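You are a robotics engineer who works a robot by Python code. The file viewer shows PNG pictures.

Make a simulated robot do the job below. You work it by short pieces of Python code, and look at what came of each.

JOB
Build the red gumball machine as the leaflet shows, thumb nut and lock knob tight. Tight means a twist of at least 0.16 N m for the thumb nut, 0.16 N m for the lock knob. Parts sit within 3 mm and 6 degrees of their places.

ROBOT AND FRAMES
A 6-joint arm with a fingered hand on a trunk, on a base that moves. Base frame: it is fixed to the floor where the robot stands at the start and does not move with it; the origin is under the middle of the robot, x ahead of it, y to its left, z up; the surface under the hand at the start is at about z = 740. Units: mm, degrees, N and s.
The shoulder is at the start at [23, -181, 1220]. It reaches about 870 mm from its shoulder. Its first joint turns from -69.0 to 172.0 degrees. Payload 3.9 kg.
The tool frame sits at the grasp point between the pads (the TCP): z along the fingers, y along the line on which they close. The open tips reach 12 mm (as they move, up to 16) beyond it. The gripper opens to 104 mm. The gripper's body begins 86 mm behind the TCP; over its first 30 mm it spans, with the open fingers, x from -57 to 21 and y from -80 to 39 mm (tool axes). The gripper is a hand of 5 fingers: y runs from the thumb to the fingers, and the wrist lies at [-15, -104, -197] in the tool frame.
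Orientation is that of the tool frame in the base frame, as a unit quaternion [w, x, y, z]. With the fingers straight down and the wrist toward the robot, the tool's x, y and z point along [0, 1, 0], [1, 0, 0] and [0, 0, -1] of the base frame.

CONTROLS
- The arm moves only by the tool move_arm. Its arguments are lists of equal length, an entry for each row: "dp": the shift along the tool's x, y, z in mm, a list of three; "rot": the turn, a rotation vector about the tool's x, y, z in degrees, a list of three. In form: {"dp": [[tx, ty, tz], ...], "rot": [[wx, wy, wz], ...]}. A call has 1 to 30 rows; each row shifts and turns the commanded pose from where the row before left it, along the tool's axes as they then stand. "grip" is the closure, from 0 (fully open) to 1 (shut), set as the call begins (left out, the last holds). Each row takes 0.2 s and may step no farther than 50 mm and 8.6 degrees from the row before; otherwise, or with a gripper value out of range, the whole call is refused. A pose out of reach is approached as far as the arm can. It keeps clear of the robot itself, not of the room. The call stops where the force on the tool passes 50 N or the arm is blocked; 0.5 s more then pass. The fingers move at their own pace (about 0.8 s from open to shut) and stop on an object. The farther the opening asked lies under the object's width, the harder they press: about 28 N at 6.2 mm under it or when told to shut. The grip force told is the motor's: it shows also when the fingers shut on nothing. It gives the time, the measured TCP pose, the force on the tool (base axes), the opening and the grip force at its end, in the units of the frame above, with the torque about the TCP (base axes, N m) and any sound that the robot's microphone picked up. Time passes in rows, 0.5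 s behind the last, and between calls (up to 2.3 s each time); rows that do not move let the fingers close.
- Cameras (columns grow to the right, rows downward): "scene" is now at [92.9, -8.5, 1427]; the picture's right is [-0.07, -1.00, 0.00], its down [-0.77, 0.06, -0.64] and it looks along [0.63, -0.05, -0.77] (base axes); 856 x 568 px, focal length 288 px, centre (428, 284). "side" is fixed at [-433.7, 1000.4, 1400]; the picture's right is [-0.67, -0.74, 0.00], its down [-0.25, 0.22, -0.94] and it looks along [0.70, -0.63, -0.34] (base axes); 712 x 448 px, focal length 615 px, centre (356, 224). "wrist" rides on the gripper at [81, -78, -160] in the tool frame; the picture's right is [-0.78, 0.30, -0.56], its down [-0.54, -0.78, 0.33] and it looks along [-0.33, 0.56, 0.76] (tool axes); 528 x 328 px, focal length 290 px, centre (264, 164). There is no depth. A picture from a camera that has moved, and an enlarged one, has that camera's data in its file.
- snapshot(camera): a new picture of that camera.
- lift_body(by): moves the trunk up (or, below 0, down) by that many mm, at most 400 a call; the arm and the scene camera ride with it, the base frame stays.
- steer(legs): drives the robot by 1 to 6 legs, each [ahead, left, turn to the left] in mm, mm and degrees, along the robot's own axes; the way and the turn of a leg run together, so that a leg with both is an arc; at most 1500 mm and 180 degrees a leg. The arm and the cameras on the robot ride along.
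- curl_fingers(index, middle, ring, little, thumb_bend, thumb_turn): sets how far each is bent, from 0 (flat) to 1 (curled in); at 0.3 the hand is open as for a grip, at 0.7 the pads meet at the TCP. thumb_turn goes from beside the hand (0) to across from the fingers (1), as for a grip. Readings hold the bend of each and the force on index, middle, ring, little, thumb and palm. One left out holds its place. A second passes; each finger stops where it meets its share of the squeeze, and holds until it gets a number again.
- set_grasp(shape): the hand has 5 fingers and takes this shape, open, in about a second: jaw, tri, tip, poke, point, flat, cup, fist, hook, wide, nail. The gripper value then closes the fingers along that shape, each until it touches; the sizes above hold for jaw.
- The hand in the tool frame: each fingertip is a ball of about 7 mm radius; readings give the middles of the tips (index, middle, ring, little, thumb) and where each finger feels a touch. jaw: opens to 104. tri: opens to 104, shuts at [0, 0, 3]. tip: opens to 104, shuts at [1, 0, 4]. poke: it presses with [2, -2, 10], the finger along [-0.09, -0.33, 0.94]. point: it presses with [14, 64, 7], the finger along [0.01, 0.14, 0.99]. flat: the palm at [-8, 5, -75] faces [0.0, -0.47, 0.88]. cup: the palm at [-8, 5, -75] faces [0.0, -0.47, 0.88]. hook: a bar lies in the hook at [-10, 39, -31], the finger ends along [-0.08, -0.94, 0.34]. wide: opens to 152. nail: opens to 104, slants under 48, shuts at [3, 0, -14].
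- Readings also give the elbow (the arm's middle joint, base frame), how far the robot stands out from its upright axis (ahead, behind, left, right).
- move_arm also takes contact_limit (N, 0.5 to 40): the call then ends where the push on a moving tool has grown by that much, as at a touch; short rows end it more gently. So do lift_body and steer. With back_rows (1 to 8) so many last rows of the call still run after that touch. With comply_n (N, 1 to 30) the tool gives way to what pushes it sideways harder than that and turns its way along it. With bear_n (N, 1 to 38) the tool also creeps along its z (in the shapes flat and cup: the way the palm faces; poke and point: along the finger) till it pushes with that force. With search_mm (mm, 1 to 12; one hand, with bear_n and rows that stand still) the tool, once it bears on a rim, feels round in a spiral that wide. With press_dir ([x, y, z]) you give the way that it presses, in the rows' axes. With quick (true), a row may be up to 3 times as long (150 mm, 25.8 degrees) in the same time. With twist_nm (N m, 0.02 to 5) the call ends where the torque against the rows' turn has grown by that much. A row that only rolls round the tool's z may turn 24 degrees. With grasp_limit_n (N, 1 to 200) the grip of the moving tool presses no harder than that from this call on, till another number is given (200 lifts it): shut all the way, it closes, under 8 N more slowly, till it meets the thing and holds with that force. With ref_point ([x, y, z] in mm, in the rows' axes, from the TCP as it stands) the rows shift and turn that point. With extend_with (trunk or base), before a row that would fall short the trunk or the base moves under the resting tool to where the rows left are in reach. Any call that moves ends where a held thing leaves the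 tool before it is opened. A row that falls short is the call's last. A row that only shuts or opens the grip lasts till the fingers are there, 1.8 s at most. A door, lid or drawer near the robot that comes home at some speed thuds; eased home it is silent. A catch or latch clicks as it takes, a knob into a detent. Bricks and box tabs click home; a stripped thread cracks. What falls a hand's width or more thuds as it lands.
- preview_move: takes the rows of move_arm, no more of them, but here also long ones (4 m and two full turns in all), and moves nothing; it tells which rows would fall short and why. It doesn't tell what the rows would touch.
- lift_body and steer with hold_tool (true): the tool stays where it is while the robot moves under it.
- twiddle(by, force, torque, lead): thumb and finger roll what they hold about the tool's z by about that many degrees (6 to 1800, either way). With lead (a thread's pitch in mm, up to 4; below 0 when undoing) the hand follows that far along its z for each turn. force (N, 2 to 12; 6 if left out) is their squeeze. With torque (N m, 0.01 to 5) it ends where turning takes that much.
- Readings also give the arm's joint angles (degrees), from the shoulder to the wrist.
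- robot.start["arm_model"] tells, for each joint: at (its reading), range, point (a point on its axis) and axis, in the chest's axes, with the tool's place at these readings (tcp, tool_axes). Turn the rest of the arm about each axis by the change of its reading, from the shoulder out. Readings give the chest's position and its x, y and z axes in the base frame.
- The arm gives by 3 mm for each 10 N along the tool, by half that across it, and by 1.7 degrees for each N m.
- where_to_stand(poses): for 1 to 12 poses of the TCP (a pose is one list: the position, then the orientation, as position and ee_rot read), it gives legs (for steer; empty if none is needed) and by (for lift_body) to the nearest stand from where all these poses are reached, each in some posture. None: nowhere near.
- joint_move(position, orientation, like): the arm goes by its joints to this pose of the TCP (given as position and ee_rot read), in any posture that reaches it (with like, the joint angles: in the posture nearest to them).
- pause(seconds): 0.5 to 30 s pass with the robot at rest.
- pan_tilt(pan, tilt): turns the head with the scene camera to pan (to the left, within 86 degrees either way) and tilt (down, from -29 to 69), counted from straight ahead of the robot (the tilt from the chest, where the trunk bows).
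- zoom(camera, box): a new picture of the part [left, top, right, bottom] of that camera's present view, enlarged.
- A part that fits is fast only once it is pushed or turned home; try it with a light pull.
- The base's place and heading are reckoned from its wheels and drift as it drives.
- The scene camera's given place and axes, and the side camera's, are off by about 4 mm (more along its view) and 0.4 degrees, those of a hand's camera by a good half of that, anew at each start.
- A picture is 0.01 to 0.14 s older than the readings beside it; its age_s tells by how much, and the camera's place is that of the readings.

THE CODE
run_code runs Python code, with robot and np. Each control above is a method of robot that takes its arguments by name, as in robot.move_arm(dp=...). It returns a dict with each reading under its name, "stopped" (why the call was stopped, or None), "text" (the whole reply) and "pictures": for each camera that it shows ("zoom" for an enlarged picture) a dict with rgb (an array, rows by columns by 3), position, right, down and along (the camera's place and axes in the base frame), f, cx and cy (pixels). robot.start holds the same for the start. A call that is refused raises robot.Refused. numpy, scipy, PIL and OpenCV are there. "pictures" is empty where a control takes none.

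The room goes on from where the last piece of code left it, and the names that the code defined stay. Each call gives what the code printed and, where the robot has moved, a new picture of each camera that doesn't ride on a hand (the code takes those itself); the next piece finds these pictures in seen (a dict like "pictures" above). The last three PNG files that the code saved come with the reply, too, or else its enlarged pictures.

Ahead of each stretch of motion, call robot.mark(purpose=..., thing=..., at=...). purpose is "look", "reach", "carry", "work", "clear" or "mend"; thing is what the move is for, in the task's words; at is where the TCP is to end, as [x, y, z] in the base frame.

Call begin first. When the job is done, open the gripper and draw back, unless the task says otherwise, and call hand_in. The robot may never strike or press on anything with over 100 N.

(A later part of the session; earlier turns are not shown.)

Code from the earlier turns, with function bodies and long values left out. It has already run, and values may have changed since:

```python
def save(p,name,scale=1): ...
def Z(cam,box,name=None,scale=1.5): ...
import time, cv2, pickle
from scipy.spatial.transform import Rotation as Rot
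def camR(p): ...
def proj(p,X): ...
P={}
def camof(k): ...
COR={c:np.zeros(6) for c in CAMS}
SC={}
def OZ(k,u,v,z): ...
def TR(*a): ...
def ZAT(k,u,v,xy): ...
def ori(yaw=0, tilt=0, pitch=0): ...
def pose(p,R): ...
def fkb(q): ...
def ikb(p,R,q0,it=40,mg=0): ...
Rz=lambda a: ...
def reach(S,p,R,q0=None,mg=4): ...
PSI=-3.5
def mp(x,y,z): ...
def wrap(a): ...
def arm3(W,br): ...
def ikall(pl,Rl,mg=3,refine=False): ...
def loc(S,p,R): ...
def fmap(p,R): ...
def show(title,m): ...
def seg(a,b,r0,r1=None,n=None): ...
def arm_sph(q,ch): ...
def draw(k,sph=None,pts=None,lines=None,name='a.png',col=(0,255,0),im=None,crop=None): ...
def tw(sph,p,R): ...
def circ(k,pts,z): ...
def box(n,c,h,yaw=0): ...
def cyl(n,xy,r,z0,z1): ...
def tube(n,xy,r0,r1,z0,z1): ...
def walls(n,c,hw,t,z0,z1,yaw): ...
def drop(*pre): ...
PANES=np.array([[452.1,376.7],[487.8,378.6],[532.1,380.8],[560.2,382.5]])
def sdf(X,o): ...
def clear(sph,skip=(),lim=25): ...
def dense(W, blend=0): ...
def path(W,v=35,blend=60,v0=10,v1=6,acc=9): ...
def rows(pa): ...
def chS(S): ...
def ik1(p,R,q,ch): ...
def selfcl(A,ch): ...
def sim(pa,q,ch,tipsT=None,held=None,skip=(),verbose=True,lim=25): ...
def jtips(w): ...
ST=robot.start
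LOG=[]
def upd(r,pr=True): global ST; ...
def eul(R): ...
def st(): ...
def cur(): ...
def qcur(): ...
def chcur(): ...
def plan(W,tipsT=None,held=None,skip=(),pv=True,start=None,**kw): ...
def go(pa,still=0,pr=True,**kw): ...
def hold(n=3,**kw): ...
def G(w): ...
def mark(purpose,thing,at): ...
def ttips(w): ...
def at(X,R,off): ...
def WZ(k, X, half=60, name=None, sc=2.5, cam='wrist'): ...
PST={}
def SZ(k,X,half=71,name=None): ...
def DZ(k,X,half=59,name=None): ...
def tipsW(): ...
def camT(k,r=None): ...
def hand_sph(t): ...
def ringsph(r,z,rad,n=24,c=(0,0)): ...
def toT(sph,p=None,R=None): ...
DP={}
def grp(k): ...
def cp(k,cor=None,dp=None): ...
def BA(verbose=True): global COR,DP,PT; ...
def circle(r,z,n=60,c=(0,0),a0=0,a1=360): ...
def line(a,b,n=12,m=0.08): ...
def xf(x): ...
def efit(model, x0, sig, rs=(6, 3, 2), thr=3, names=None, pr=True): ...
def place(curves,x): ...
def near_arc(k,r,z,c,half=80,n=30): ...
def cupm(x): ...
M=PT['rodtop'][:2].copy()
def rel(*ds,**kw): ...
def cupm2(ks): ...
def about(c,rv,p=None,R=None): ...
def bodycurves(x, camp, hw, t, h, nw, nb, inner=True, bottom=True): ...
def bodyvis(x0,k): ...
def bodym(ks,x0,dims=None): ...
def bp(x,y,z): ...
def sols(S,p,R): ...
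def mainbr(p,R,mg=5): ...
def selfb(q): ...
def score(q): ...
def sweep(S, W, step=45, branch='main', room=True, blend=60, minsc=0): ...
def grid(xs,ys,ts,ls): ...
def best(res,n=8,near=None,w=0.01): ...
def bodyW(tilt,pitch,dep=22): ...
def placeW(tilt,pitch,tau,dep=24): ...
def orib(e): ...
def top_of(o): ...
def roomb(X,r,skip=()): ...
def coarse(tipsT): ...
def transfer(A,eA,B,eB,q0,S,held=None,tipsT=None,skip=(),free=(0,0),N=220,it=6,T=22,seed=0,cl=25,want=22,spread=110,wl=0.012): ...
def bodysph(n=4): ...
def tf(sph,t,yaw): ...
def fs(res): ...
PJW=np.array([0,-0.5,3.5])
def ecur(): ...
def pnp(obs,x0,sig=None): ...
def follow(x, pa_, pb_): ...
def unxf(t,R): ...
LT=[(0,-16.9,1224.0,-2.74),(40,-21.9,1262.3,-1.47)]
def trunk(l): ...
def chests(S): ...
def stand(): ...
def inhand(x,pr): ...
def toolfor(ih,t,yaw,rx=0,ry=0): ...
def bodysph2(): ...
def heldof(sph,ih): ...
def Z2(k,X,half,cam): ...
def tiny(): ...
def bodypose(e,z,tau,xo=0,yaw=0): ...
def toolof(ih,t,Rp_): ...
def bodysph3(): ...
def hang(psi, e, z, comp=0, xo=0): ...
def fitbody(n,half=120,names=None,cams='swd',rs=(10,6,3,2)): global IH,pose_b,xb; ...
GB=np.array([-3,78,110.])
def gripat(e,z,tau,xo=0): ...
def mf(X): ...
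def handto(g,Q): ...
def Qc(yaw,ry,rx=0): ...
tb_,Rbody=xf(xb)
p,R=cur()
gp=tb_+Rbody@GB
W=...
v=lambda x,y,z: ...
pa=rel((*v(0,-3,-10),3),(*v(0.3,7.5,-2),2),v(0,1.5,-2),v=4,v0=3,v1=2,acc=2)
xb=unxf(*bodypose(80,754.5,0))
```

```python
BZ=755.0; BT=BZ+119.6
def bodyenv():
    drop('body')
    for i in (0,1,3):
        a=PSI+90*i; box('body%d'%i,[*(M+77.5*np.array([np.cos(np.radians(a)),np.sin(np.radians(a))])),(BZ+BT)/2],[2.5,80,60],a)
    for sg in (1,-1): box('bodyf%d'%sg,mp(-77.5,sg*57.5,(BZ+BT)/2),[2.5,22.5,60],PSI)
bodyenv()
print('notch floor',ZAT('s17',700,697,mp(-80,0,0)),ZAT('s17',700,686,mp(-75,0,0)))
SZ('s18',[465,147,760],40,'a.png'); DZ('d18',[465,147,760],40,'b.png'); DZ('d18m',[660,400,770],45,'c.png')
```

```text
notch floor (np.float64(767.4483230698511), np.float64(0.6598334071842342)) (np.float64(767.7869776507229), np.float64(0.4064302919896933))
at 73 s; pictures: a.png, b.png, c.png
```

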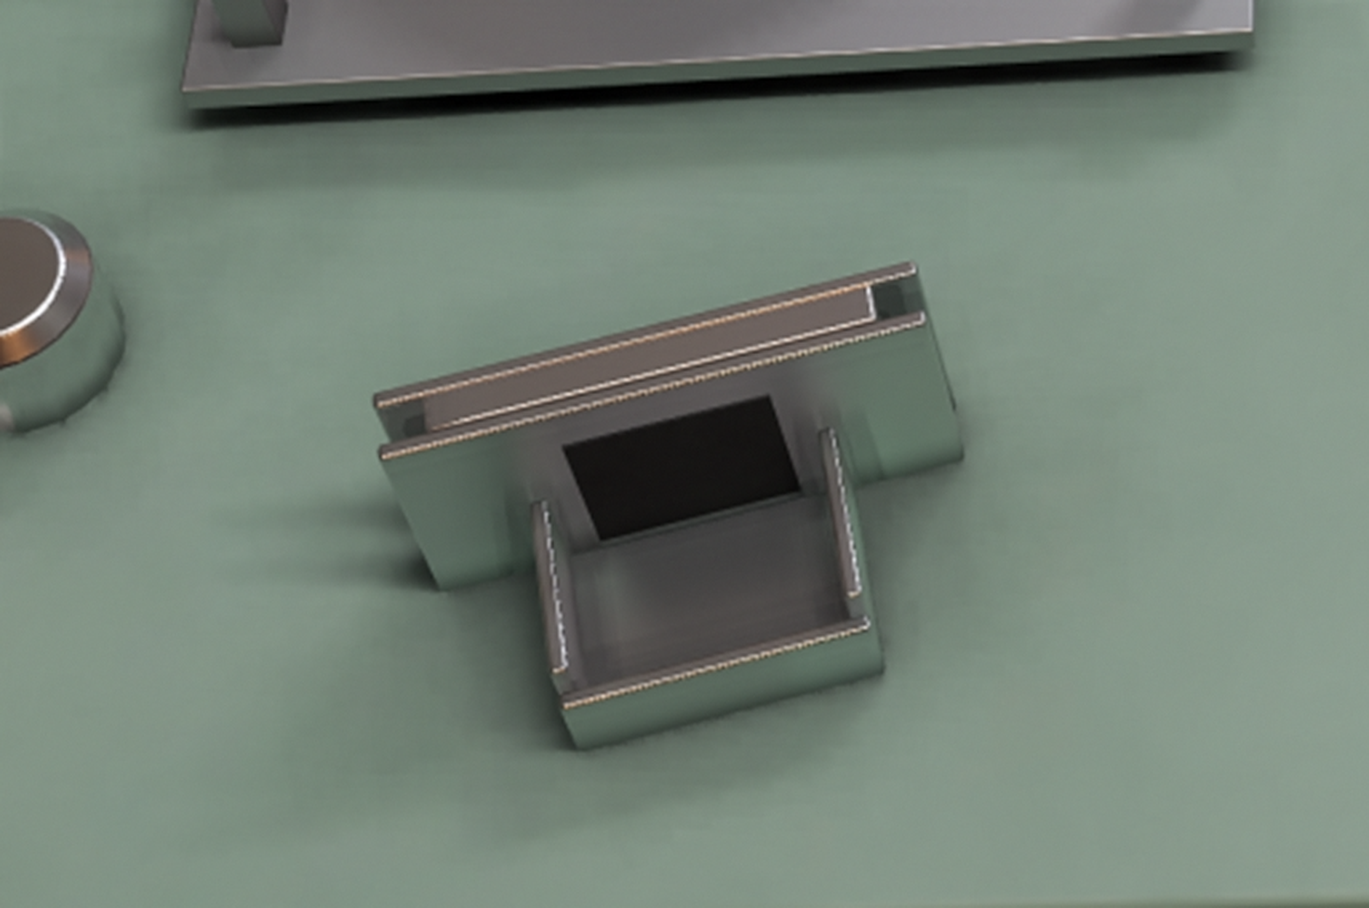

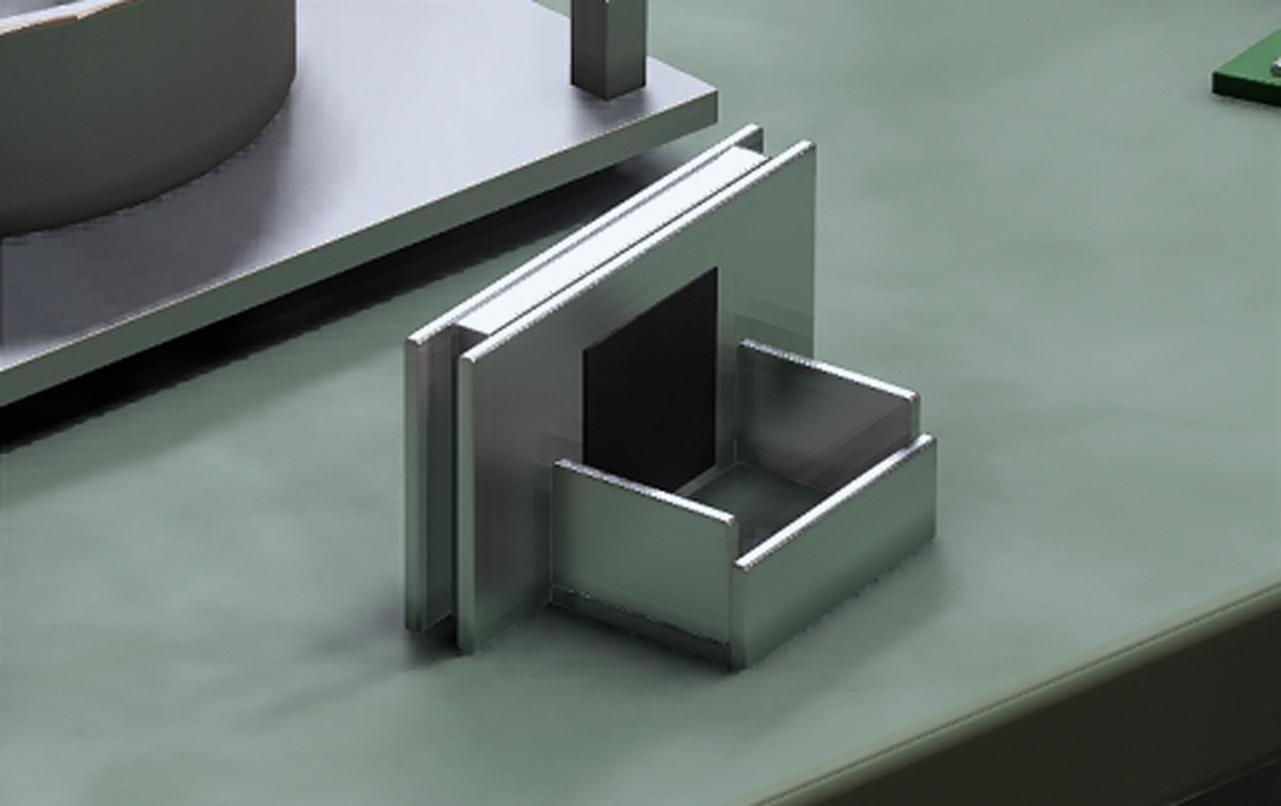

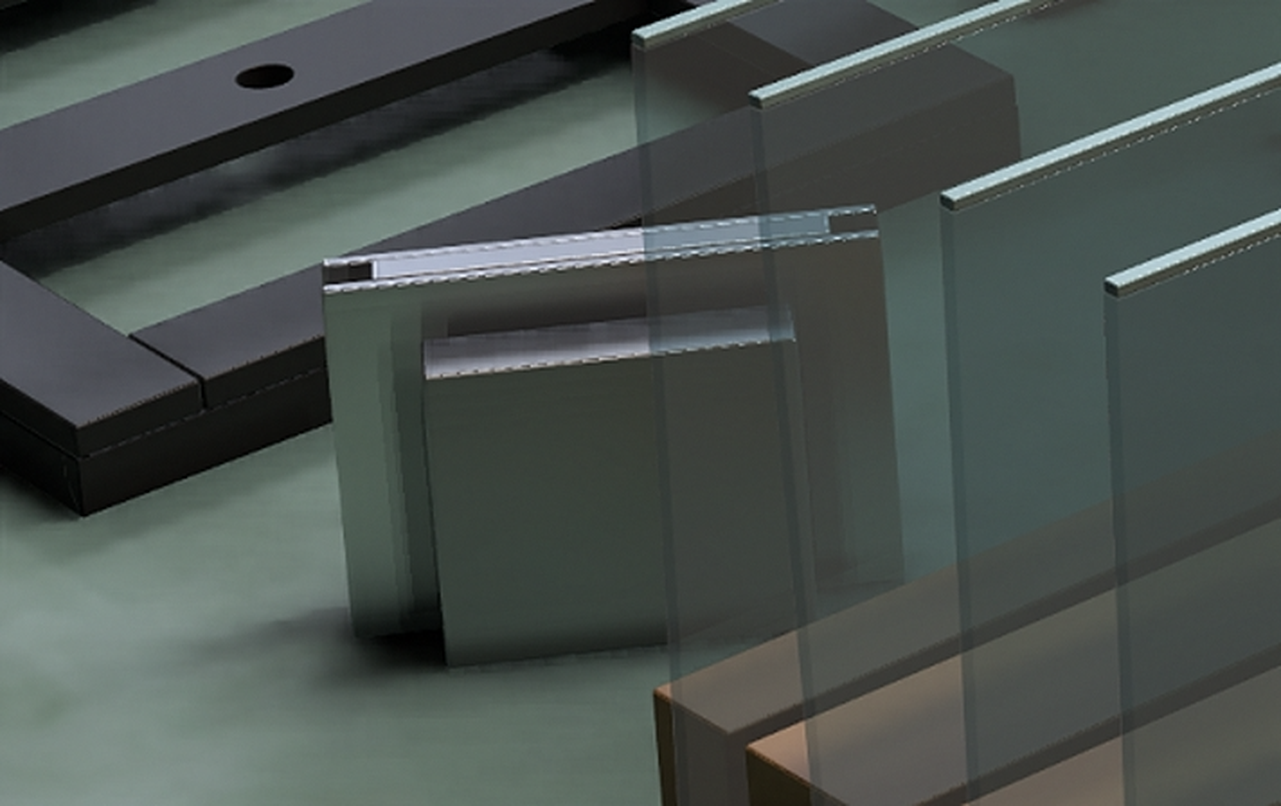

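```python
for n,a,b in [('ftl',(381,457),(470,358)),('ftr',(924,321),(815,143)),('btl',(373,394),(406,339)),('btr',(914,262),(752,124)),('fbl',(441,589),(470,654)),('lipl',(565,708),(742,568)),('lipr',(868,627),(935,437)),('trayb',(581,749),(742,671)),('side l',(541,503),(560,461)),('core l',(426,400),(457,326)),('core r',(870,286),(735,146)),('win tl',(563,446),(583,350)),('win tr',(770,395),(717,266))]:
    X,e=TR(('s18',*a),('d18',*b)); print(n,X,e,Rz(-11.1)@(X-[469.5,148.2,740.4]))
a=OZ('d18m',356,638,740.4); b=OZ('d18m',904,581,740.4); c=OZ('d18m',447,666,740.4); print(a,b,np.linalg.norm(a-b),c,ZAT('d18m',325,292,a),ZAT('d18m',878,238,b),ZAT('d18m',427,378,c))
print([OZ('d18m',*u,802) for u in [(325,292),(878,238),(323,259),(876,206)]])
def ctips(w): # tri
    j=jtips(w); j[2:4]=[[-24.8,-7,-60],[-36,-7,-65]]; j[0,0]=8; j[1,0]=-8; return j
for tilt in (0,-10,-20,-30):
    for xo in (0,6):
        R=ori(PSI,tilt); p=at(mp(-77.5,xo,767.5+36),R,PJW); print(tilt,xo,clear(tw(hand_sph(ctips(8)),p,R),lim=15),clear(tw(hand_sph(ctips(30)),p,R),lim=15))
```

```text
ftl [455.24 188.   784.5 ] [0.4 0.4] [-6.33 41.8  44.1 ]
ftr [471.97 106.34 784.51] [0.1 0.1] [ -5.63 -41.56  44.11]
btl [465.9  190.4  784.35] [0.2 0.2] [ 4.59 42.1  43.95]
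btr [482.66 108.44 784.34] [0.2 0.2] [  5.26 -41.55  43.94]
fbl [455.33 188.35 739.48] [0. 0.] [-6.17 42.12 -0.92]
lipl [426.8  163.38 754.74] [0.6 0.6] [-38.98  23.12  14.34]
lipr [435.96 117.41 755.39] [0.2 0.2] [-38.84 -23.75  14.99]
trayb [426.8  163.71 739.28] [0.1 0.1] [-38.92  23.44  -1.12]
side l [458.03 168.69 761.04] [0.3 0.3] [-7.32 22.31 20.64]
core l [464.44 182.24 784.08] [0.2 0.2] [ 1.59 34.38 43.68]
core r [479.07 115.16 784.27] [0.3 0.3] [  3.03 -34.26  43.87]
win tl [459.86 162.67 775.37] [0.3 0.3] [-6.67 16.05 34.97]
win tr [466.02 131.21 775.53] [0.2 0.2] [ -6.69 -16.    35.13]
[672.79 444.82 740.4 ] [631.53 372.37 740.4 ] 83.37327074561465 [655.57 438.88 740.4 ] (np.float64(799.5756933076815), np.float64(0.2003745981568766)) (np.float64(799.7127618458497), np.float64(0.3134798704327978)) (np.float64(789.4411755991047), np.float64(0.8550646013848882))
[array([668.22, 446.9 , 802.  ]), array([627.63, 375.04, 802.  ]), array([678.41, 441.58, 802.  ]), array([637.33, 369.27, 802.  ])]
0 0 {'cuprim': 9.5, 'bodyf-1': -9.8} {'cuprim': 1.9, 'bodyf-1': -9.8}
0 6 {'cuprim': 9.2, 'bodyf-1': -4.6} {'cuprim': 1.8, 'bodyf-1': -4.6}
-10 0 {'cuprim': 8.6, 'bodyf1': 7.0, 'bodyf-1': -1.2} {'cuprim': 0.8, 'bodyf1': 7.0, 'bodyf-1': -1.2}
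-10 6 {'cuprim': 9.1, 'bodyf1': 4.3, 'bodyf-1': 4.2} {'cuprim': 1.1, 'bodyf1': 4.3, 'bodyf-1': 4.2}
-20 0 {'cuprim': 7.3, 'bodyf1': -1.7, 'bodyf-1': 8.2} {'cuprim': -0.4, 'bodyf1': -1.7, 'bodyf-1': 8.2}
-20 6 {'cuprim': 7.9, 'bodyf1': -1.7, 'bodyf-1': 13.3} {'cuprim': -0.1, 'bodyf1': -1.7, 'bodyf-1': 13.3}
-30 0 {'cuprim': 6.0, 'body1': 6.6, 'bodyf1': -7.7} {'cuprim': -1.4, 'body1': 6.6, 'bodyf1': -7.7}
-30 6 {'cuprim': 6.7, 'body1': 1.5, 'bodyf1': -7.7} {'cuprim': -1.1, 'body1': 1.5, 'bodyf1': -7.7}
at 73 s; pictures: none, as the robot has not moved
```

```python
CHU=np.array([469.0,148.3]); CY=11.5
def vert(X,R,h=70,off=PJW): return [(at(np.array(X,float)+[0,0,h],R,off),R),(at(X,R,off),R)]
def table(res,title,minsc=10):
    S,sc,q1,q2=res; print(title)
    if not len(S): print('  none'); return
    ts=sorted(set(S[sc>=minsc,2])); print('        '+' '.join('%4d'%t for t in ts))
    for x,y in sorted(set(map(tuple,S[sc>=minsc,:2])),key=lambda a:(a[1],a[0])):
        m=(S[:,0]==x)&(S[:,1]==y); print('%4d%4d'%(x,y)+' '.join('%4s'%('%.0f'%sc[m&(S[:,2]==t)].max() if (m&(S[:,2]==t)).any() else '.') for t in ts))
def both(r1,r2,keys=(0,1,2,3)):
    d2={}
    for s_,c,q in zip(r2[0],r2[1],r2[3]):
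        k=tuple(s_[list(keys)])
        if k not in d2 or c>d2[k][0]: d2[k]=(c,q,s_)
    m=[i for i,s_ in enumerate(r1[0]) if tuple(s_[list(keys)]) in d2]
    o=[d2[tuple(r1[0][i][list(keys)])] for i in m]
    return r1[0][m],np.array([min(r1[1][i],x[0]) for i,x in zip(m,o)]),r1[3][m],np.array([np.r_[x[2],x[1]] for x in o])
g=grid([-150,-100,-50,2,55],np.arange(-200,560,50),np.arange(-30,91,7.5),[-160,-100,-40,40,100]); print(len(g))
r1=sweep(g,vert([*CHU,776],ori(CY,-13)),room=False); r2=sweep(g,vert(mp(-77.5,3,803),ori(PSI,-13),125))
best(both(r1,r2),8); print('same xy and lift'); best(both(r1,r2,(0,1,3)),8,near=stand(),w=0.03)
```

```text
6800
41 stands
   [  2. 500.   0. -40.] 24 [ -3.  23. 112.  16. -73.  -7.] [  2. 500.   0. -40.  25.  59.  40.  65. -52. -48.]
   [ -50.   500.     7.5 -100. ] 23 [ -6.  41. 115.  25. -74.   8.] [ -50.  500.    8. -100.   18.   68.   40.   71.  -53.  -43.]
   [-100.   450.     7.5 -100. ] 22 [  9.  22. 105.  12. -82.  -4.] [-100.  450.    8. -100.   17.   64.   51.   61.  -54.  -29.]
   [-100.   450.     7.5  -40. ] 22 [  9.  19.  97.  10. -72.  -6.] [-100.  450.    8.  -40.   31.   56.   34.   56.  -50.  -42.]
   [-150.  450.   15. -160.] 22 [  8.  39. 106.  24. -84.   7.] [-150.  450.   15. -160.   19.   71.   43.   65.  -57.  -32.]
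   [-50.  450.    7.5  40. ] 19 [  2.  17.  95.   7. -61.  -5.] [-50. 450.   8.  40.  25.  55.  31.  65. -41. -48.]
   [ -50.   500.     7.5 -160. ] 18 [ -8.  51. 121.  32. -78.  16.] [ -50.  500.    8. -160.    2.   78.   51.   83.  -52.  -34.]
   [   2.  500.    0. -100.] 18 [ -3.  28. 120.  20. -81.  -2.] [   2.  500.    0. -100.   12.   67.   54.   71.  -54.  -36.]
same xy and lift
625 stands
   [-150.  150.   45.   40.] 27 [  2.  19.  90. -12. -69.  34.] [-150.  150.   15.   40.   -1.   40.   87.   16.  -57.   20.]
   [-100.  100.   60.   40.] 27 [-16.  29. 104. -10. -77.  56.] [-100.  100.    8.   40.    2.   24.   96.    4.  -65.   12.]
   [-100.   150.    52.5   40. ] 28 [-15.  26. 104. -10. -74.  48.] [-100.  150.    8.   40.    1.   32.   92.   12.  -61.   13.]
   [-150.   100.    52.5   40. ] 31 [ -0.  22.  91. -12. -72.  42.] [-150.  100.   15.   40.    1.   33.   90.    8.  -62.   20.]
   [-100.   50.   60.   40.] 24 [ -7.  21.  98. -16. -79.  50.] [-100.   50.   15.   40.   -6.   27.  103.    1.  -68.   24.]
   [-100.  200.   45.   40.] 29 [-12.  24. 104.  -9. -70.  40.] [-100.  200.    8.   40.    0.   39.   88.   19.  -56.   12.]
   [-150.    0.   60.   40.] 27 [  7.  19.  83. -17. -75.  46.] [-150.    0.   22.   40.   -3.   28.   98.   -1.  -69.   30.]
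   [-100.   250.    37.5   40. ] 31 [-10.  23. 102.  -7. -67.  32.] [-100.  250.    8.   40.    1.   44.   81.   27.  -50.    8.]
at 73 s; pictures: none, as the robot has not moved
```

```python
MC=np.array([657.0,405.9]); MY=150.3
g=grid([-100,-50,0,45,85],np.arange(100,560,50),np.arange(-37.5,121,7.5),[-220,-160,-100,-40,40,120]); g2=g.copy(); print(len(g))
RES={}
t=time.time()
RES['chutePick']=sweep(g,vert([*CHU,776],ori(CY,-13)),room=False); RES['chutePlace']=sweep(g,vert(mp(-77.5,3,803),ori(PSI,-13),125))
for tl in (0,-13,15): RES['mechPick%d'%tl]=sweep(g,vert([*MC,790],ori(MY,tl),120))
RES['panePick']=sweep(g,[(np.r_[PANES[3],915],ori(3)),(np.r_[PANES[3],872],ori(3)),(np.r_[PANES[0],872],ori(3))],room=False)
RES['paneN']=sweep(g,vert(mp(-78,0,1008),ori(PSI),150),room=False); RES['paneF']=sweep(g,vert(mp(78,0,1008),ori(PSI),150),room=False)
RES['paneL-']=sweep(g,vert(mp(0,78,1008),ori(PSI-90),150),room=False); RES['paneR-']=sweep(g,vert(mp(0,-78,1008),ori(PSI-90),150),room=False)
RES['paneL+']=sweep(g,vert(mp(0,78,1008),ori(PSI+90),150),room=False); RES['paneR+']=sweep(g,vert(mp(0,-78,1008),ori(PSI+90),150),room=False)
RES['framePick']=sweep(g,vert([834,369,750],ori(3),70),room=False); RES['framePlace']=sweep(g,vert([*M,1024],ori(PSI),85),room=False)
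print(time.time()-t)
def xytab(keys):
    xs=sorted(set(g2[:,0])); ys=sorted(set(g2[:,1]))
    for k in keys:
        S,sc,_,_=RES[k]; print(k)
        for x in xs:
            row=[]
            for y in ys:
                m=(S[:,0]==x)&(S[:,1]==y) if len(S) else np.zeros(0,bool)
                if m.any(): i=np.nonzero(m)[0][sc[m].argmax()]; row.append('%3.0f@%3.0f/%4d'%(sc[i],S[i,2],S[i,3]))
                else: row.append(' '*12)
            if any(r_.strip() for r_ in row): print('%5d '%x+'|'.join(row))
    print('   y= '+'|'.join('%12d'%y for y in ys))
xytab(list(RES))
```

```text
45  20@  0/ 120| 24@  0/ 120| 33@ -8/ 120| 39@ -8/ 120| 44@-15/ 120| 45@-15/  40| 47@-15/  40| 48@ -8/ -40| 42@ -8/-100| 30@  0/-160
   85             |            | 26@ -8/ 120| 37@-15/ 120| 44@-15/ 120| 44@-22/ 120| 48@-15/  40| 46@-15/ -40| 47@ -8/ -40| 32@ -8/-160
mechPick0
  -50             |            |            |            |  4@ 75/-100|            |            |            |            |            
    0  11@ 90/ -40| 14@ 82/ -40|  8@ 75/ -40| 19@ 75/ -40| 19@ 75/  40| 15@ 68/  40| 17@ 68/  40| 10@ 60/  40| 11@ 60/  40|  1@ 52/ -40
   45  27@ 90/  40| 25@ 82/  40| 24@ 75/ -40| 27@ 75/  40| 27@ 75/ 120| 22@ 68/ 120| 24@ 68/ 120| 17@ 60/ 120| 12@ 52/  40| 13@ 52/  40
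   85             |            | 35@ 82/ 120| 31@ 75/ 120| 26@ 68/ 120| 29@ 68/ 120| 22@ 60/ 120| 25@ 60/ 120| 18@ 52/ 120| 19@ 52/ 120
mechPick-13
 -100             |            |            |            |  6@ 82/-160|            |            |            |            |            
  -50   1@ 82/-160|  5@ 75/-100| 15@ 75/ -40|  8@ 68/ -40| 15@ 68/ -40|  5@ 60/ -40|  8@ 60/ -40| 11@ 60/ -40|            |            
    0  31@ 82/ -40| 30@ 82/  40| 30@ 75/  40| 27@ 68/ -40| 28@ 68/  40| 24@ 60/ -40| 23@ 60/  40| 16@ 52/ -40| 15@ 52/  40| 11@ 52/  40
   45  39@ 82/  40| 34@ 75/  40| 31@ 75/ 120| 39@ 75/ 120| 34@ 68/ 120| 32@ 68/ 120| 29@ 60/ 120| 30@ 60/ 120| 22@ 52/ 120| 15@ 45/  40
   85             |            | 43@ 75/ 120| 37@ 68/ 120| 41@ 68/ 120| 34@ 60/ 120| 30@ 52/  40| 29@ 52/ 120| 30@ 52/ 120| 21@ 45/ 120
mechPick15
    0             |            |            |  3@ 82/ -40|            |            |            |            |            |            
   45             |            | 11@ 82/ -40| 13@ 82/  40| 10@ 75/  40|  6@ 68/ -40|  8@ 68/  40|  3@ 60/ -40|  5@ 60/  40|            
   85             |            | 17@ 82/  40| 13@ 75/  40| 16@ 75/ 120| 19@ 75/ 120| 14@ 68/ 120| 17@ 68/ 120| 11@ 60/ 120| 13@ 60/ 120
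panePick
 -100  31@ 90/ 120| 31@ 82/ 120| 33@ 68/ 120| 34@ 68/ 120| 35@ 60/ 120| 35@ 52/ 120| 36@ 45/ 120| 36@ 38/ 120| 35@ 38/ 120| 38@ 30/ 120
  -50  25@ 82/ 120| 27@ 75/ 120| 28@ 75/ 120| 30@ 68/ 120| 29@ 60/ 120| 28@ 52/ 120| 27@ 45/ 120| 28@ 38/ 120| 29@ 30/ 120| 30@ 30/ 120
    0  20@ 82/ 120| 22@ 82/ 120| 20@ 75/ 120| 12@ 68/  40| 21@ 68/ 120| 20@ 60/ 120| 19@ 52/ 120| 20@ 45/ 120| 21@ 38/ 120| 26@ 22/ 120
   45  17@ 90/ 120|  2@ 82/ 120|  5@ 82/ 120|            |            |            |            |  4@ 45/ 120| 15@ 38/ 120| 18@ 30/ 120
   85             |            |            |            |            |            |            |            |            | 10@ 30/ 120
paneN
 -100  22@  8/ 120| 32@  8/ 120| 20@  0/ 120| 25@  0/ 120| 27@  0/ 120| 41@  8/ 120| 32@  8/ 120|            |            |            
  -50  11@  0/ 120| 23@  0/ 120| 33@  0/ 120| 40@  0/ 120| 40@  0/ 120| 35@  0/ 120| 31@  0/ 120| 23@  8/  40|            |            
    0   2@ -8/ 120| 13@ -8/ 120| 23@ -8/ 120| 29@ -8/ 120| 31@ -8/ 120| 29@ -8/ 120| 27@ -8/ 120| 32@  0/ 120|            |            
   45   8@ -8/ 120|  5@-15/ 120| 14@-15/ 120| 20@-15/ 120| 23@-15/ 120| 23@-15/ 120| 37@ -8/ 120| 28@ -8/ 120|            |            
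   85             |            | 19@-15/ 120| 27@-15/ 120| 37@-15/ 120| 32@-15/ 120| 27@-15/ 120| 38@ -8/ 120| 27@  0/ 120|            
paneF
 -100  31@ 22/ 120| 36@ 22/ 120| 38@ 22/ 120| 38@ 22/ 120| 19@ 30/ 120|            |            |            |            |            
  -50  24@ -8/ 120| 29@ 15/ 120| 33@ 15/ 120| 34@ 15/ 120| 35@ 15/ 120|            |            |            |            |            
    0  34@ 15/ 120| 22@-15/ 120| 27@  8/ 120| 30@  8/ 120| 31@  8/ 120| 38@ 15/ 120|            |            |            |            
   45  21@  8/ 120| 33@  8/ 120| 42@  8/ 120| 48@  8/ 120| 42@  8/ 120| 36@  8/ 120| 30@ 15/ 120|            |            |            
   85             |            | 27@  0/ 120| 31@  0/ 120| 31@  0/ 120| 30@  0/ 120| 39@  8/ 120|            |            |            
paneL-
 -100   7@ -8/ 120| 10@ -8/ 120| 10@ -8/ 120| 13@ -8/  40| 12@  0/  40| 15@  8/ 120| 17@ 15/  40| 20@ 30/ 120|            |            
  -50   3@-15/ 120|  6@-15/ 120|  9@-15/ 120| 13@-15/ 120| 13@-15/  40| 15@ -8/ 120| 16@  0/ 120| 20@  8/  40| 17@ 22/  40|            
    0   3@ 98/-220|  5@ 90/-220|  6@-22/ 120| 11@-22/ 120| 15@-22/ 120| 19@ 15/ 120| 16@-15/  40| 20@ -8/  40| 22@  8/ 120|            
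   45   6@ 98/-220|  7@ 90/-220|  8@ 82/-220|  5@-22/ 120| 10@-30/ 120| 15@-30/ 120| 20@-22/ 120| 22@-15/ 120| 20@ -8/  40| 23@  8/  40
   85             |            |  8@ 82/-220|  4@-30/ 120| 12@  8/ 120| 13@-30/ 120| 19@-30/ 120| 21@-30/  40| 24@-15/ 120| 23@  0/ 120
paneR-
 -100  11@ -8/  40| 16@  0/ 120| 16@  8/ 120| 19@ 15/ 120| 13@ 22/  40|            |            |            |            |            
  -50  12@-15/ 120| 16@-15/ 120| 18@ -8/ 120| 19@  0/ 120| 19@  8/  40| 21@ 22/  40|            |            |            |            
    0  10@-22/ 120| 14@-22/ 120| 18@-22/ 120| 19@-15/ 120| 18@ -8/  40| 22@  8/ 120|  7@ 15/  40|            |            |            
   45   5@-30/ 120| 11@-30/ 120| 16@-30/ 120| 19@-30/  40| 21@-15/ 120| 20@ -8/ 120| 24@  8/ 120|            |            |            
   85             |            | 13@-30/ 120| 18@-30/ 120| 20@-30/  40| 23@-15/ 120| 29@  8/  40| 14@  8/  40|            |            
paneL+
 -100   4@ 22/ 120|            | 11@ 30/ 120|            |            |            |            |            |            |            
  -50  22@ 22/ 120| 20@ 22/ 120| 14@ 22/ 120|  3@ 22/ 120|            |            |            |            |            |            
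    0  15@ 15/ 120| 15@ 15/ 120| 11@ 15/ 120|  4@ 15/ 120|            |            |            |            |            |            
   45   7@  8/ 120|  8@  8/ 120|  5@  8/ 120|            |            |            |            |            |            |            
   85             |            |            | 18@  8/ 120|  6@  8/ 120|            |            |            |            |            
paneR+
  -50   6@ 22/ 120|            |            |            |            |            |            |            |            |            
    0   7@ 15/ 120|            |            |            |            |            |            |            |            |            
   45   2@  8/ 120|            |            |            |            |            |            |            |            |            
framePick
 -100             |            |            |            |            | 18@ 75/-220|            |            |            |            
  -50  16@ 82/-220| 38@ 82/-220| 38@ 75/-220| 36@ 68/-220| 41@ 68/-160| 38@ 60/-160| 42@ 60/-220| 43@ 60/-160| 42@ 52/-220| 39@ 52/-220
    0  40@ 82/-160| 38@ 75/-100| 49@ 75/-100| 45@ 68/-100| 43@ 60/-100| 48@ 60/-100| 45@ 52/-100| 51@ 52/-100| 48@ 52/-100| 47@ 45/-160
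   45  45@ 82/-100| 45@ 75/ -40| 52@ 75/ -40| 48@ 68/ -40| 46@ 60/ -40| 53@ 60/ -40| 50@ 52/ -40| 49@ 52/ -40| 50@ 45/ -40| 48@ 45/-100
   85             |            | 49@ 75/  40| 49@ 68/  40| 49@ 60/  40| 47@ 60/  40| 50@ 52/ -40| 47@ 45/ -40| 51@ 45/ -40| 51@ 38/ -40
framePlace
 -100  34@ 15/ 120| 44@ 15/ 120| 53@ 15/ 120| 53@ 15/ 120| 48@ 15/ 120| 33@ 15/  40|            |            |            |            
  -50  24@  8/ 120| 33@  8/ 120| 40@  8/ 120| 44@  8/ 120| 43@  8/ 120| 40@  8/ 120| 35@ 15/  40|            |            |            
    0  23@  8/ 120| 24@  0/ 120| 31@  0/ 120| 36@  0/ 120| 37@  0/ 120| 36@  0/ 120| 42@  8/ 120|            |            |            
   45  20@  0/ 120| 24@  0/ 120| 24@ -8/ 120| 28@ -8/ 120| 31@ -8/ 120| 50@  0/ 120| 41@  0/ 120| 35@  8/  40|            |            
   85             |            | 29@ -8/ 120| 37@ -8/ 120| 40@ -8/ 120| 38@ -8/ 120| 34@ -8/ 120| 37@  0/ 120|            |            
   y=          100|         150|         200|         250|         300|         350|         400|         450|         500|         550
at 73 s; pictures: none, as the robot has not moved
```

```python
DC=np.array([633.3,147.6])
for xy in [(30,300),(30,150)]:
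  g=grid([xy[0]],[xy[1]],np.arange(-45,121,7.5),[-160,-100,-40,40,120]); print(xy)
  for a in range(-180,180,20):
    r1=sweep(g,vert([*DC,778],ori(a,25),90,off=[0,0,-8])); r2=sweep(g,vert([*M,905],ori(a+177.2,25),230,off=[0,0,-8]))
    f=lambda r:'-' if not len(r[0]) else '%.0f@%s'%(r[1].max(),r[0][r[1].argmax(),2:])
    if len(r1[0]) or len(r2[0]): print('  ',a,f(r1),'| place',round(wrap(a+177.2)),f(r2))
```

```text
(30, 300)
   -180 - | place -3 30@[ 0. 40.]
   -160 15@[ 75. 120.] | place 17 15@[ 7.5 40. ]
   -140 4@[ 67.5 120. ] | place 37 -
   -80 6@[ 52.5 120. ] | place 97 -
   -60 30@[ 45. 120.] | place 117 -
   -40 39@[ 37.5 120. ] | place 137 -
   -20 35@[30. 40.] | place 157 -
   0 42@[22.5 40. ] | place 177 -
   20 50@[22.5 40. ] | place -163 -
   40 50@[30. 40.] | place -143 10@[-30. -40.]
   60 42@[37.5 40. ] | place -123 15@[-15. 120.]
   80 27@[45. 40.] | place -103 26@[-22.5 120. ]
   100 14@[  45. -100.] | place -83 29@[-22.5 120. ]
   120 4@[ 52.5 -40. ] | place -63 33@[ -7.5 120. ]
   140 - | place -43 42@[ -7.5 120. ]
   160 5@[67.5 40. ] | place -23 35@[ -7.5 120. ]
(30, 150)
   -180 - | place -3 37@[  0. 120.]
   -160 16@[ 90. 120.] | place 17 29@[  0. 120.]
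   -140 6@[ 82.5 120. ] | place 37 29@[  7.5 120. ]
   -120 - | place 57 19@[ 15. 120.]
   -100 1@[ 82.5 120. ] | place 77 -
   -80 11@[ 67.5 120. ] | place 97 -
   -60 26@[ 60. 120.] | place 117 -
   -40 40@[ 60. 120.] | place 137 -
   -20 37@[ 52.5 120. ] | place 157 -
   0 36@[37.5 40. ] | place 177 -
   20 39@[37.5 40. ] | place -163 -
   40 48@[ 37.5 120. ] | place -143 2@[-22.5 120. ]
   60 43@[ 45. -40.] | place -123 5@[-22.5 120. ]
   80 40@[52.5 40. ] | place -103 -
   100 27@[60. 40.] | place -83 6@[  7.5 120. ]
   120 16@[67.5 40. ] | place -63 17@[  0. 120.]
   140 10@[75. 40.] | place -43 23@[ -7.5 120. ]
   160 4@[75. 40.] | place -23 32@[ -7.5 120. ]
at 73 s; pictures: none, as the robot has not moved
```

```python
EP=0; TWS={0:(np.eye(3),np.zeros(3))}
def tww(r): return TWS[r.get('_ep',0)]
def tool(r):
    q=r['ee_rot']; Q,t=tww(r); return Q@np.array(r['position'],float)+t,Q@Rot.from_quat([q[1],q[2],q[3],q[0]]).as_matrix()
def chest_of(r):
    Q,t=tww(r); return Q@np.array(r['chest position'],float)+t,Q@np.array(r['chest axes'],float).T
def stand():
    x,y,th=ST['robot x, y, heading']; Q,t=tww(ST); X=Q@np.array([x,y,0])+t
    return np.array([X[0],X[1],th+np.degrees(np.arctan2(Q[1,0],Q[0,0])),132-ST['trunk travel left (down, up)'][1]])
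def upd(r,pr=True):
    global ST
    r['_ep']=EP; ST=r; LOG.append({k:v for k,v in r.items() if k!='pictures'})
    if pr: st()
    return r
def st():
    r=ST; p,R=tool(r)
    extra={k:v for k,v in r.items() if k not in robot.start and k not in('pictures','_ep','touch',"joints allow a turn about the tool's z of") and not k.startswith('stopped in')}
    print('t %.1f'%r['time_s'],'p',p.round(1),'ytp',eul(R).round(1),'F',r['force'],'M',r['moment'],'w',r['width'],'ff',r['finger forces'],'STOP:'+str(r['stopped'])[:110] if r['stopped'] else '',extra or '')
def cp(k,cor=None,dp=None):
    p=P[k]; c=(cor or COR)[camof(k)]+(DP if dp is None else dp).get(grp(k),np.zeros(6))
    if '_R' not in p: p['_R']=camR(p)
    R=p['_R']; R2=R@Rot.from_rotvec(np.radians(c[3:])).as_matrix(); pos=np.array(p['position'],float)+R@c[:3]
    if k[0]!='d': Q,t=tww(p); R2=Q@R2; pos=Q@pos+t
    return dict(position=pos,right=R2[:,0],down=R2[:,1],along=R2[:,2],f=p['f'],cx=p['cx'],cy=p['cy'],rgb=p['rgb'])
def WZ(k,X,half=60,name=None,sc=2.5,cam='wrist'):
    s0=robot.snapshot(camera=cam)['pictures'][cam]; s0['_ep']=EP; P[k]=s0; u,v=proj(cp(k),X)[0]; h,w=s0['rgb'].shape[:2]
    hw=half; hh=half*h/w; u=np.clip(u,hw,w-hw); v=np.clip(v,hh,h-hh)
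    if half<w/2-1: P[k]=Z(cam,[u-hw,v-hh,u+hw,v+hh]); P[k]['_ep']=EP
    SC[k]=sc; PST[k]={a:b for a,b in ST.items() if a!='pictures'}
    if name: save(P[k],name,sc)
    return P[k]
def SZ(k,X,half=71,name=None): return WZ(k,X,half,name,1.25,'scene')
def DZ(k,X,half=59,name=None): return WZ(k,X,half,name,1.4,'side')
_WZ=WZ
def WZ(k,X,half=60,name=None,sc=2.0,cam='wrist'): return _WZ(k,X,half,name,sc,cam)
def register(xseen,xtrue,yaw=True):
    # a standing thing seen at xseen is known to be at xtrue: mend the frame of this stand
    a=(xtrue[5]-xseen[5]) if yaw else 0; Q=Rz(a); t=np.r_[np.array(xtrue[:2])-(Q@np.r_[xseen[:2],0])[:2],0]
    Q0,t0=TWS[EP]; TWS[EP]=(Q@Q0,Q@t0+t); print('frame mended by',(np.array(xtrue[:2])-xseen[:2]).round(1),'%.2f deg'%a)
def legto(S):
    s_=stand(); th=np.radians(wrap(S[2]-s_[2])); D=Rz(-s_[2])[:2,:2]@(np.array(S[:2])-s_[:2])
    A=np.eye(2) if abs(th)<1e-4 else np.array([[np.sin(th),-(1-np.cos(th))],[1-np.cos(th),np.sin(th)]])/th
    return [*np.linalg.solve(A,D),np.degrees(th)]
def legpath(s0,leg,n=16):
    o=[]
    for u in np.linspace(0,1,n):
        th=np.radians(leg[2]*u); A=np.eye(2)*u if abs(leg[2])<1e-2 else np.array([[np.sin(th),-(1-np.cos(th))],[1-np.cos(th),np.sin(th)]])/np.radians(leg[2])
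        o.append([*(s0[:2]+Rz(s0[2])[:2,:2]@A@np.array(leg[:2])),s0[2]+leg[2]*u,s0[3]])
    return np.array(o)
def ride(X,s0,s1):
    Q=Rz(s1[2]-s0[2]); return (np.array(X)-np.r_[s0[:2],0])@Q.T+np.r_[s1[:2],0]
def ridepose(pr,s0,s1): return ride(pr[0],s0,s1),Rz(s1[2]-s0[2])@pr[1]
def drivecheck(S,q=None,tipsT=None,held=None,lim=60):
    s0=stand(); leg=legto(S); L=legpath(s0,leg,25); A,p,R=arm_sph(qcur() if q is None else q,chcur())
    sp=np.vstack([A,tw(hand_sph(ST['fingertips'] if tipsT is None else tipsT),p,R)]+([] if held is None else [tw(held,p,R)]))
    print('leg',np.round(leg,1),'base to table %.0f'%(388+0.051*L[:,1]-L[:,0]-284).min(),clear(np.vstack([np.c_[ride(sp[:,:3],s0,s_),sp[:,3]] for s_ in L]),lim=lim))
    return leg
def drive(S,**kw):
    global EP
    leg=[float(round(x,1)) for x in legto(S)]
    if np.hypot(*leg[:2])<12: leg[0]=leg[1]=0.0
    r=robot.steer(legs=[leg],**kw); EP+=1; TWS[EP]=TWS[EP-1]; upd(r); print('stand',stand().round(1))
g=grid([35],[300],np.arange(-30,91,5),[0,40,80,120]); 
for n,W in [('pick',vert([*CHU,776],ori(CY,-13))),('place',vert(mp(-77.5,3,803),ori(PSI,-13),125)),('mech',vert([*MC,790],ori(MY,0),120)),('mechplace',vert(mp(-77.5,0,864),ori(PSI,0),85))]:
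    r=sweep(g,W); print(n); 
    for l in (0,40,80,120): print('  ',l,[(int(s_[2]),int(c)) for s_,c in zip(r[0],r[1]) if s_[3]==l])
```

```text
pick
   0 [(30, 5), (35, 3)]
   40 [(30, 3), (35, 9), (40, 8)]
   80 [(30, 1), (35, 17), (40, 15), (45, 14)]
   120 [(30, 0), (35, 14), (40, 23), (45, 22), (50, 13), (55, 4)]
place
   0 [(-30, 22), (-25, 28), (-20, 30), (-15, 35), (-10, 35)]
   40 [(-30, 23), (-25, 30), (-20, 35), (-15, 39), (-10, 39)]
   80 [(-30, 27), (-25, 31), (-20, 37), (-15, 44), (-10, 44), (-5, 40)]
   120 [(-30, 30), (-25, 34), (-20, 36), (-15, 43), (-10, 42), (-5, 38), (0, 32)]
mech
   0 [(60, 3), (65, 15)]
   40 [(60, 4), (65, 13), (70, 22)]
   80 [(65, 13), (70, 21), (75, 26)]
   120 [(80, 22)]
mechplace
   0 [(-30, 22), (-25, 24), (-20, 27), (-15, 35), (-10, 40)]
   40 [(-30, 28), (-25, 29), (-20, 32), (-15, 38), (-10, 44)]
   80 [(-30, 33), (-25, 34), (-20, 36), (-15, 42), (-10, 48), (-5, 35)]
   120 [(-30, 35), (-25, 39), (-20, 41), (-15, 45), (-10, 52), (-5, 44)]
at 73 s; pictures: none, as the robot has not moved
```

```python
mark('clear','red body',cur()[0]+[0,0,60])
print(clear(tw(hand_sph(jtips(44)),*cur()),lim=20))
hold(1,grip=G(44))
upd(robot.lift_body(by=60)); print(ST['chest position'],ST['chest axes'],ST['joint angles'],ST['trunk travel left (down, up)'])
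def learn_trunk():
    s_=stand(); c,cR=chcur(); x=(Rz(-s_[2]-0.2)@(c-np.r_[s_[:2],0]))[0]+2.2
    LT[:]=[a for a in LT if abs(a[0]-s_[3])>8]+[(s_[3],x,c[2],-np.degrees(np.arcsin(cR[2,0])))]; print(np.round(sorted(LT),1).tolist())
learn_trunk()
g=grid([-100,-70,-40,-10,20,50],np.arange(150,460,30),np.arange(-30,91,5),[100])
def pair(r1,r2,frm,want=28,n=5,w0=0.5):
    c=lambda a,b:np.linalg.norm(a[...,:2]-b[...,:2],axis=-1)+4*np.abs(a[...,2]-b[...,2])+np.abs(a[...,3]-b[...,3])+60*(np.abs(a[...,3]-b[...,3])>5)
    C=w0*c(r1[0],frm)[:,None]+c(r1[0][:,None],r2[0][None])+12*(np.maximum(want-r1[1],0)[:,None]+np.maximum(want-r2[1],0)[None])
    for k in np.argsort(C.ravel())[:n]:
        i,j=np.unravel_index(k,C.shape); print(r1[0][i],'%.0f'%r1[1][i],r1[3][i].round(),'->',r2[0][j],'%.0f'%r2[1][j],r2[3][j].round())
pair(sweep(g,vert([*CHU,776],ori(CY,-13))),sweep(g,vert(mp(-77.5,3,803),ori(PSI,-13),125)),stand())
```

```text
{'body3': 2.2, 'bodyf-1': 4.7}
t 76.0 p [ 483.  -339.9  856.4] ytp [ 50.7 -30.9  33.5] F [0.5, 0.6, -0.1] M [-0.01, -0.02, 0.0] w 43.7 ff [0.0, 0.1, 0.0, 0.1, 0.0, 0.0]  {'mean force': [-0.61, -1.07, -0.26]}
t 77.3 p [ 483.  -339.2  914.4] ytp [ 50.5 -30.9  33.6] F [-0.1, 0.3, 0.4] M [-0.02, -0.01, 0.01] w 43.7 ff [0.0, 0.0, 0.0, 0.0, 0.0, 0.0]  
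[-29.4, -2.0, 1323.4] [[1.0, 0.0, -0.0039], [0.0, 1.0, 0.0018], [0.0039, -0.0018, 1.0]] [-11.7, 45.3, 0.0, 103.1, 98.3, -19.5, -82.9] [-424.0, 33.0]
[[0.0, -16.9, 1224.0, -2.7], [40.0, -21.9, 1262.3, -1.5], [99.0, -29.4, 1323.4, 0.2]]
[-70. 360.  25. 100.] 29 [ -6.  20.  90.  -4. -51.  19.] -> [-70. 360.  10. 100.] 31 [  8.  48.  52.  49. -34. -19.]
[ 50. 450.  10. 100.] 27 [-16.  19. 101.   3. -48.   5.] -> [ 50. 450.   0. 100.] 28 [ 16.  50.  40.  70. -37. -50.]
[-70. 330.  30. 100.] 31 [-10.  21.  92.  -7. -53.  26.] -> [-70. 330.  10. 100.] 31 [  2.  47.  61.  41. -34.  -7.]
[-10. 420.  20. 100.] 33 [-15.  24.  97.   0. -48.  18.] -> [-10. 420.   5. 100.] 29 [ 15.  50.  41.  64. -35. -41.]
[-40. 360.  25. 100.] 28 [-11.  20.  95.  -6. -52.  21.] -> [-40. 360.   5. 100.] 33 [  8.  46.  57.  46. -36. -19.]
at 77 s; pictures: scene, side
```

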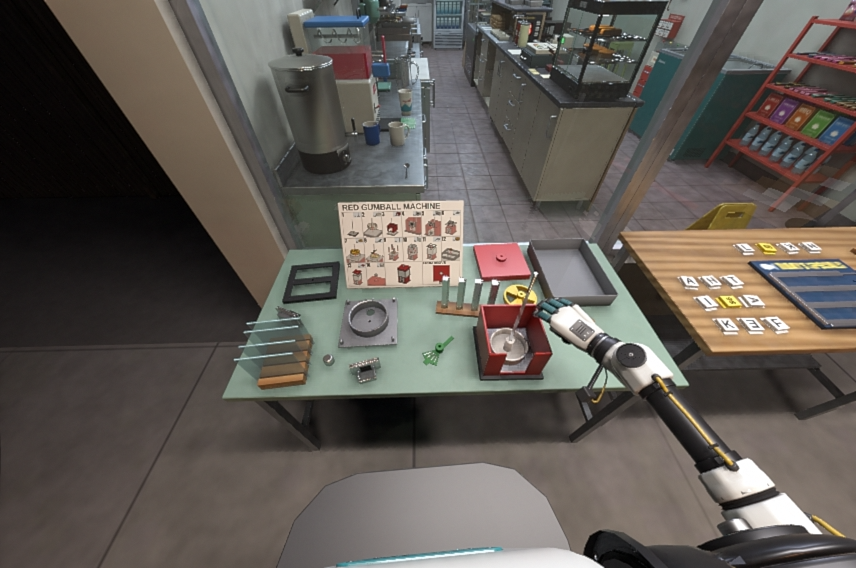

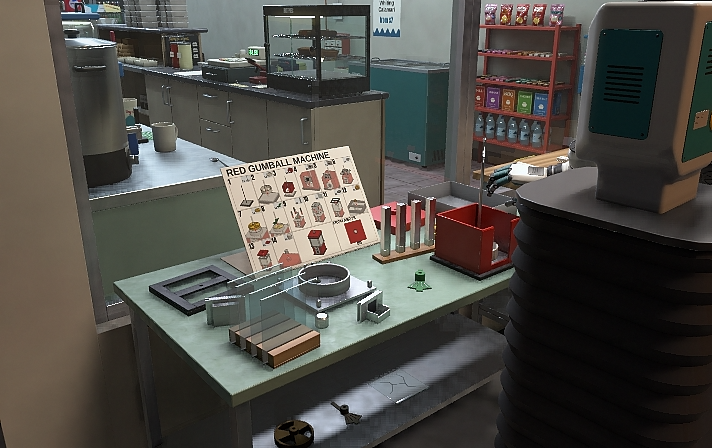

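```python
S4=np.array([-40,335,30,stand()[3]]); S4p=np.array([-40,335,5,stand()[3]])
print(fs(sweep(S4[None],vert([*CHU,776],ori(CY,-13)))),fs(sweep(S4p[None],vert(mp(-77.5,3,803),ori(PSI,-13),125))))
Rk=ori(CY,-13); pre=(np.array([*CHU-[25,0],925.]),Rk); tr=ridepose(pre,S4,stand()); print(tr[0],eul(tr[1]))
W=transfer(cur()[0],ecur(),tr[0],eul(tr[1]),qcur(),chcur(),free=(8,8),cl=30,spread=50)
pa=plan(W[1:],pv=False); o=sim(pa,qcur(),chcur(),verbose=False)
drivecheck(S4,o['q'],jtips(104))
```

```text
32 [-17.  28. 111.  -3. -65.  30.] [-15.  21.  98.  -8. -53.  29.] 34 [-12.  66.  87.  46. -42.  12.] [  4.  45.  64.  40. -37. -10.]
[ 326.6  -400.82  925.  ] [-18.7 -13.    0. ]
transfer: margin 16 clear 21 len 429 end [-24.  40. 128.   3. -76.  40.]
rows 16 err 0.0 dq 14 |q6| 20 self 89 marg [42. 55. 16. 65. 39. 89.] end [-24.  40. 128.   3. -76.  40.] {'arm': {}, 'hand': {'rod': 24.3, 'body3': 14.9}}
leg [ 44.8 334.6  30.2] base to table 100 {'rod': 26.8, 'body1': 39.5, 'body3': 38.9, 'bodyf1': 51.7, 'bodyf-1': 39.0}
at 77 s; pictures: none, as the robot has not moved
```

```python
mark('reach','chute',[*CHU,779])
go(pa); upd(robot.set_grasp(shape='tri')); print(ST['fingertips'])
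drive(S4)
upd(robot.pan_tilt(pan=-45,tilt=50))
def chutem(k,x0):
    # front at -x; origin at the bottom middle of the plate
    c=xf(x0)[1].T@(cp(k)['position']-xf(x0)[0]); H=44.7; L=[]
    for xx in (-5.5,5.5): L.append(line([xx,-42,H],[xx,42,H],14))
    for sg in (1,-1):
        L.append(line([-5.5,sg*42,0],[-5.5,sg*42,H],8))
        if c[1]*sg>42: L+=[line([5.5,sg*42,0],[5.5,sg*42,H],8),line([-38.5,sg*23.5,0],[-8,sg*23.5,0],6)]
        L+=[line([-6,sg*16,8],[-6,sg*16,35.5],6),line([-38.5,sg*23.5,0],[-38.5,sg*23.5,15],3),line([-5.5,sg*26,0],[-5.5,sg*42,0],3)]
    L+=[line([-6,-16,35.7],[-6,16,35.7],8),line([-38.5,-23.5,0],[-38.5,23.5,0],8),line([-38.5,-23.5,15.3],[-38.5,23.5,15.3],8)]
    return L
def fitpart(mfun,ks,x0,sig=(4,4,4,3,3,3),rs=(8,5,3,2),names=None,**kw):
    cv={k:mfun(k,x0) for k in ks}
    return efit(lambda x:{k:place(cv[k],x) for k in ks},x0,sig,rs=rs,names=names,**kw)
XCH=fitpart(chutem,['s18','d18'],[*CHU,739.6,0,0,CY],(2,2,1,.01,.01,2))
SZ('s19',[*CHU,760],50); WZ('w19',[*CHU,760],130)
def overlay(k,mfun,x,name):
    return draw(k,lines=[c[0][[0,-1]] if np.allclose(c[1][0],c[1][-1]) else c[0] for c in place(mfun(k,x),x)],name=name)
overlay('s19',chutem,XCH,'a.png'); overlay('w19',chutem,XCH,'b.png')
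```

```text
t 81.0 p [ 325.4 -401.4  925.7] ytp [-18.7 -13.4   0.3] F [-0.9, 0.8, -0.2] M [-0.01, 0.0, 0.04] w 43.7 ff [0.1, 0.0, 0.0, 0.0, 0.0, 0.0]  
t 81.9 p [ 325.8 -401.5  925.7] ytp [-18.6 -13.4   0.3] F [-0.3, 0.2, 0.5] M [0.03, 0.01, 0.03] w 98.4 ff [0.1, 0.0, 0.0, 0.0, 0.0, 0.0]  
[[7.8, 54.8, 4.5], [-8.5, 59.0, 3.7], [-25.3, -7.8, -49.7], [-37.3, -7.6, -57.2], [-0.3, -59.4, 1.8]]
t 84.3 p [439.5 148.7 924.2] ytp [ 11.3 -13.1   0. ] F [-0.1, 0.2, -0.7] M [0.01, 0.01, -0.02] w 98.4 ff [0.0, 0.0, 0.0, 0.0, 0.1, 0.1]  
stand [-42.6 331.5  30.1  98. ]
t 85.7 p [440.5 151.1 924.9] ytp [ 11.3 -13.1   0.1] F [-0.2, -0.6, -0.2] M [0.0, -0.01, 0.03] w 98.4 ff [0.0, 0.0, 0.0, 0.0, 0.1, 0.1]  
fit [468.92 148.24 739.93  -0.    -0.    11.8 ] sd [0.06 0.04 0.07 0.01 0.01 0.06] n 185 inl 0.67
at 86 s; pictures: scene, side, a.png, b.png
```

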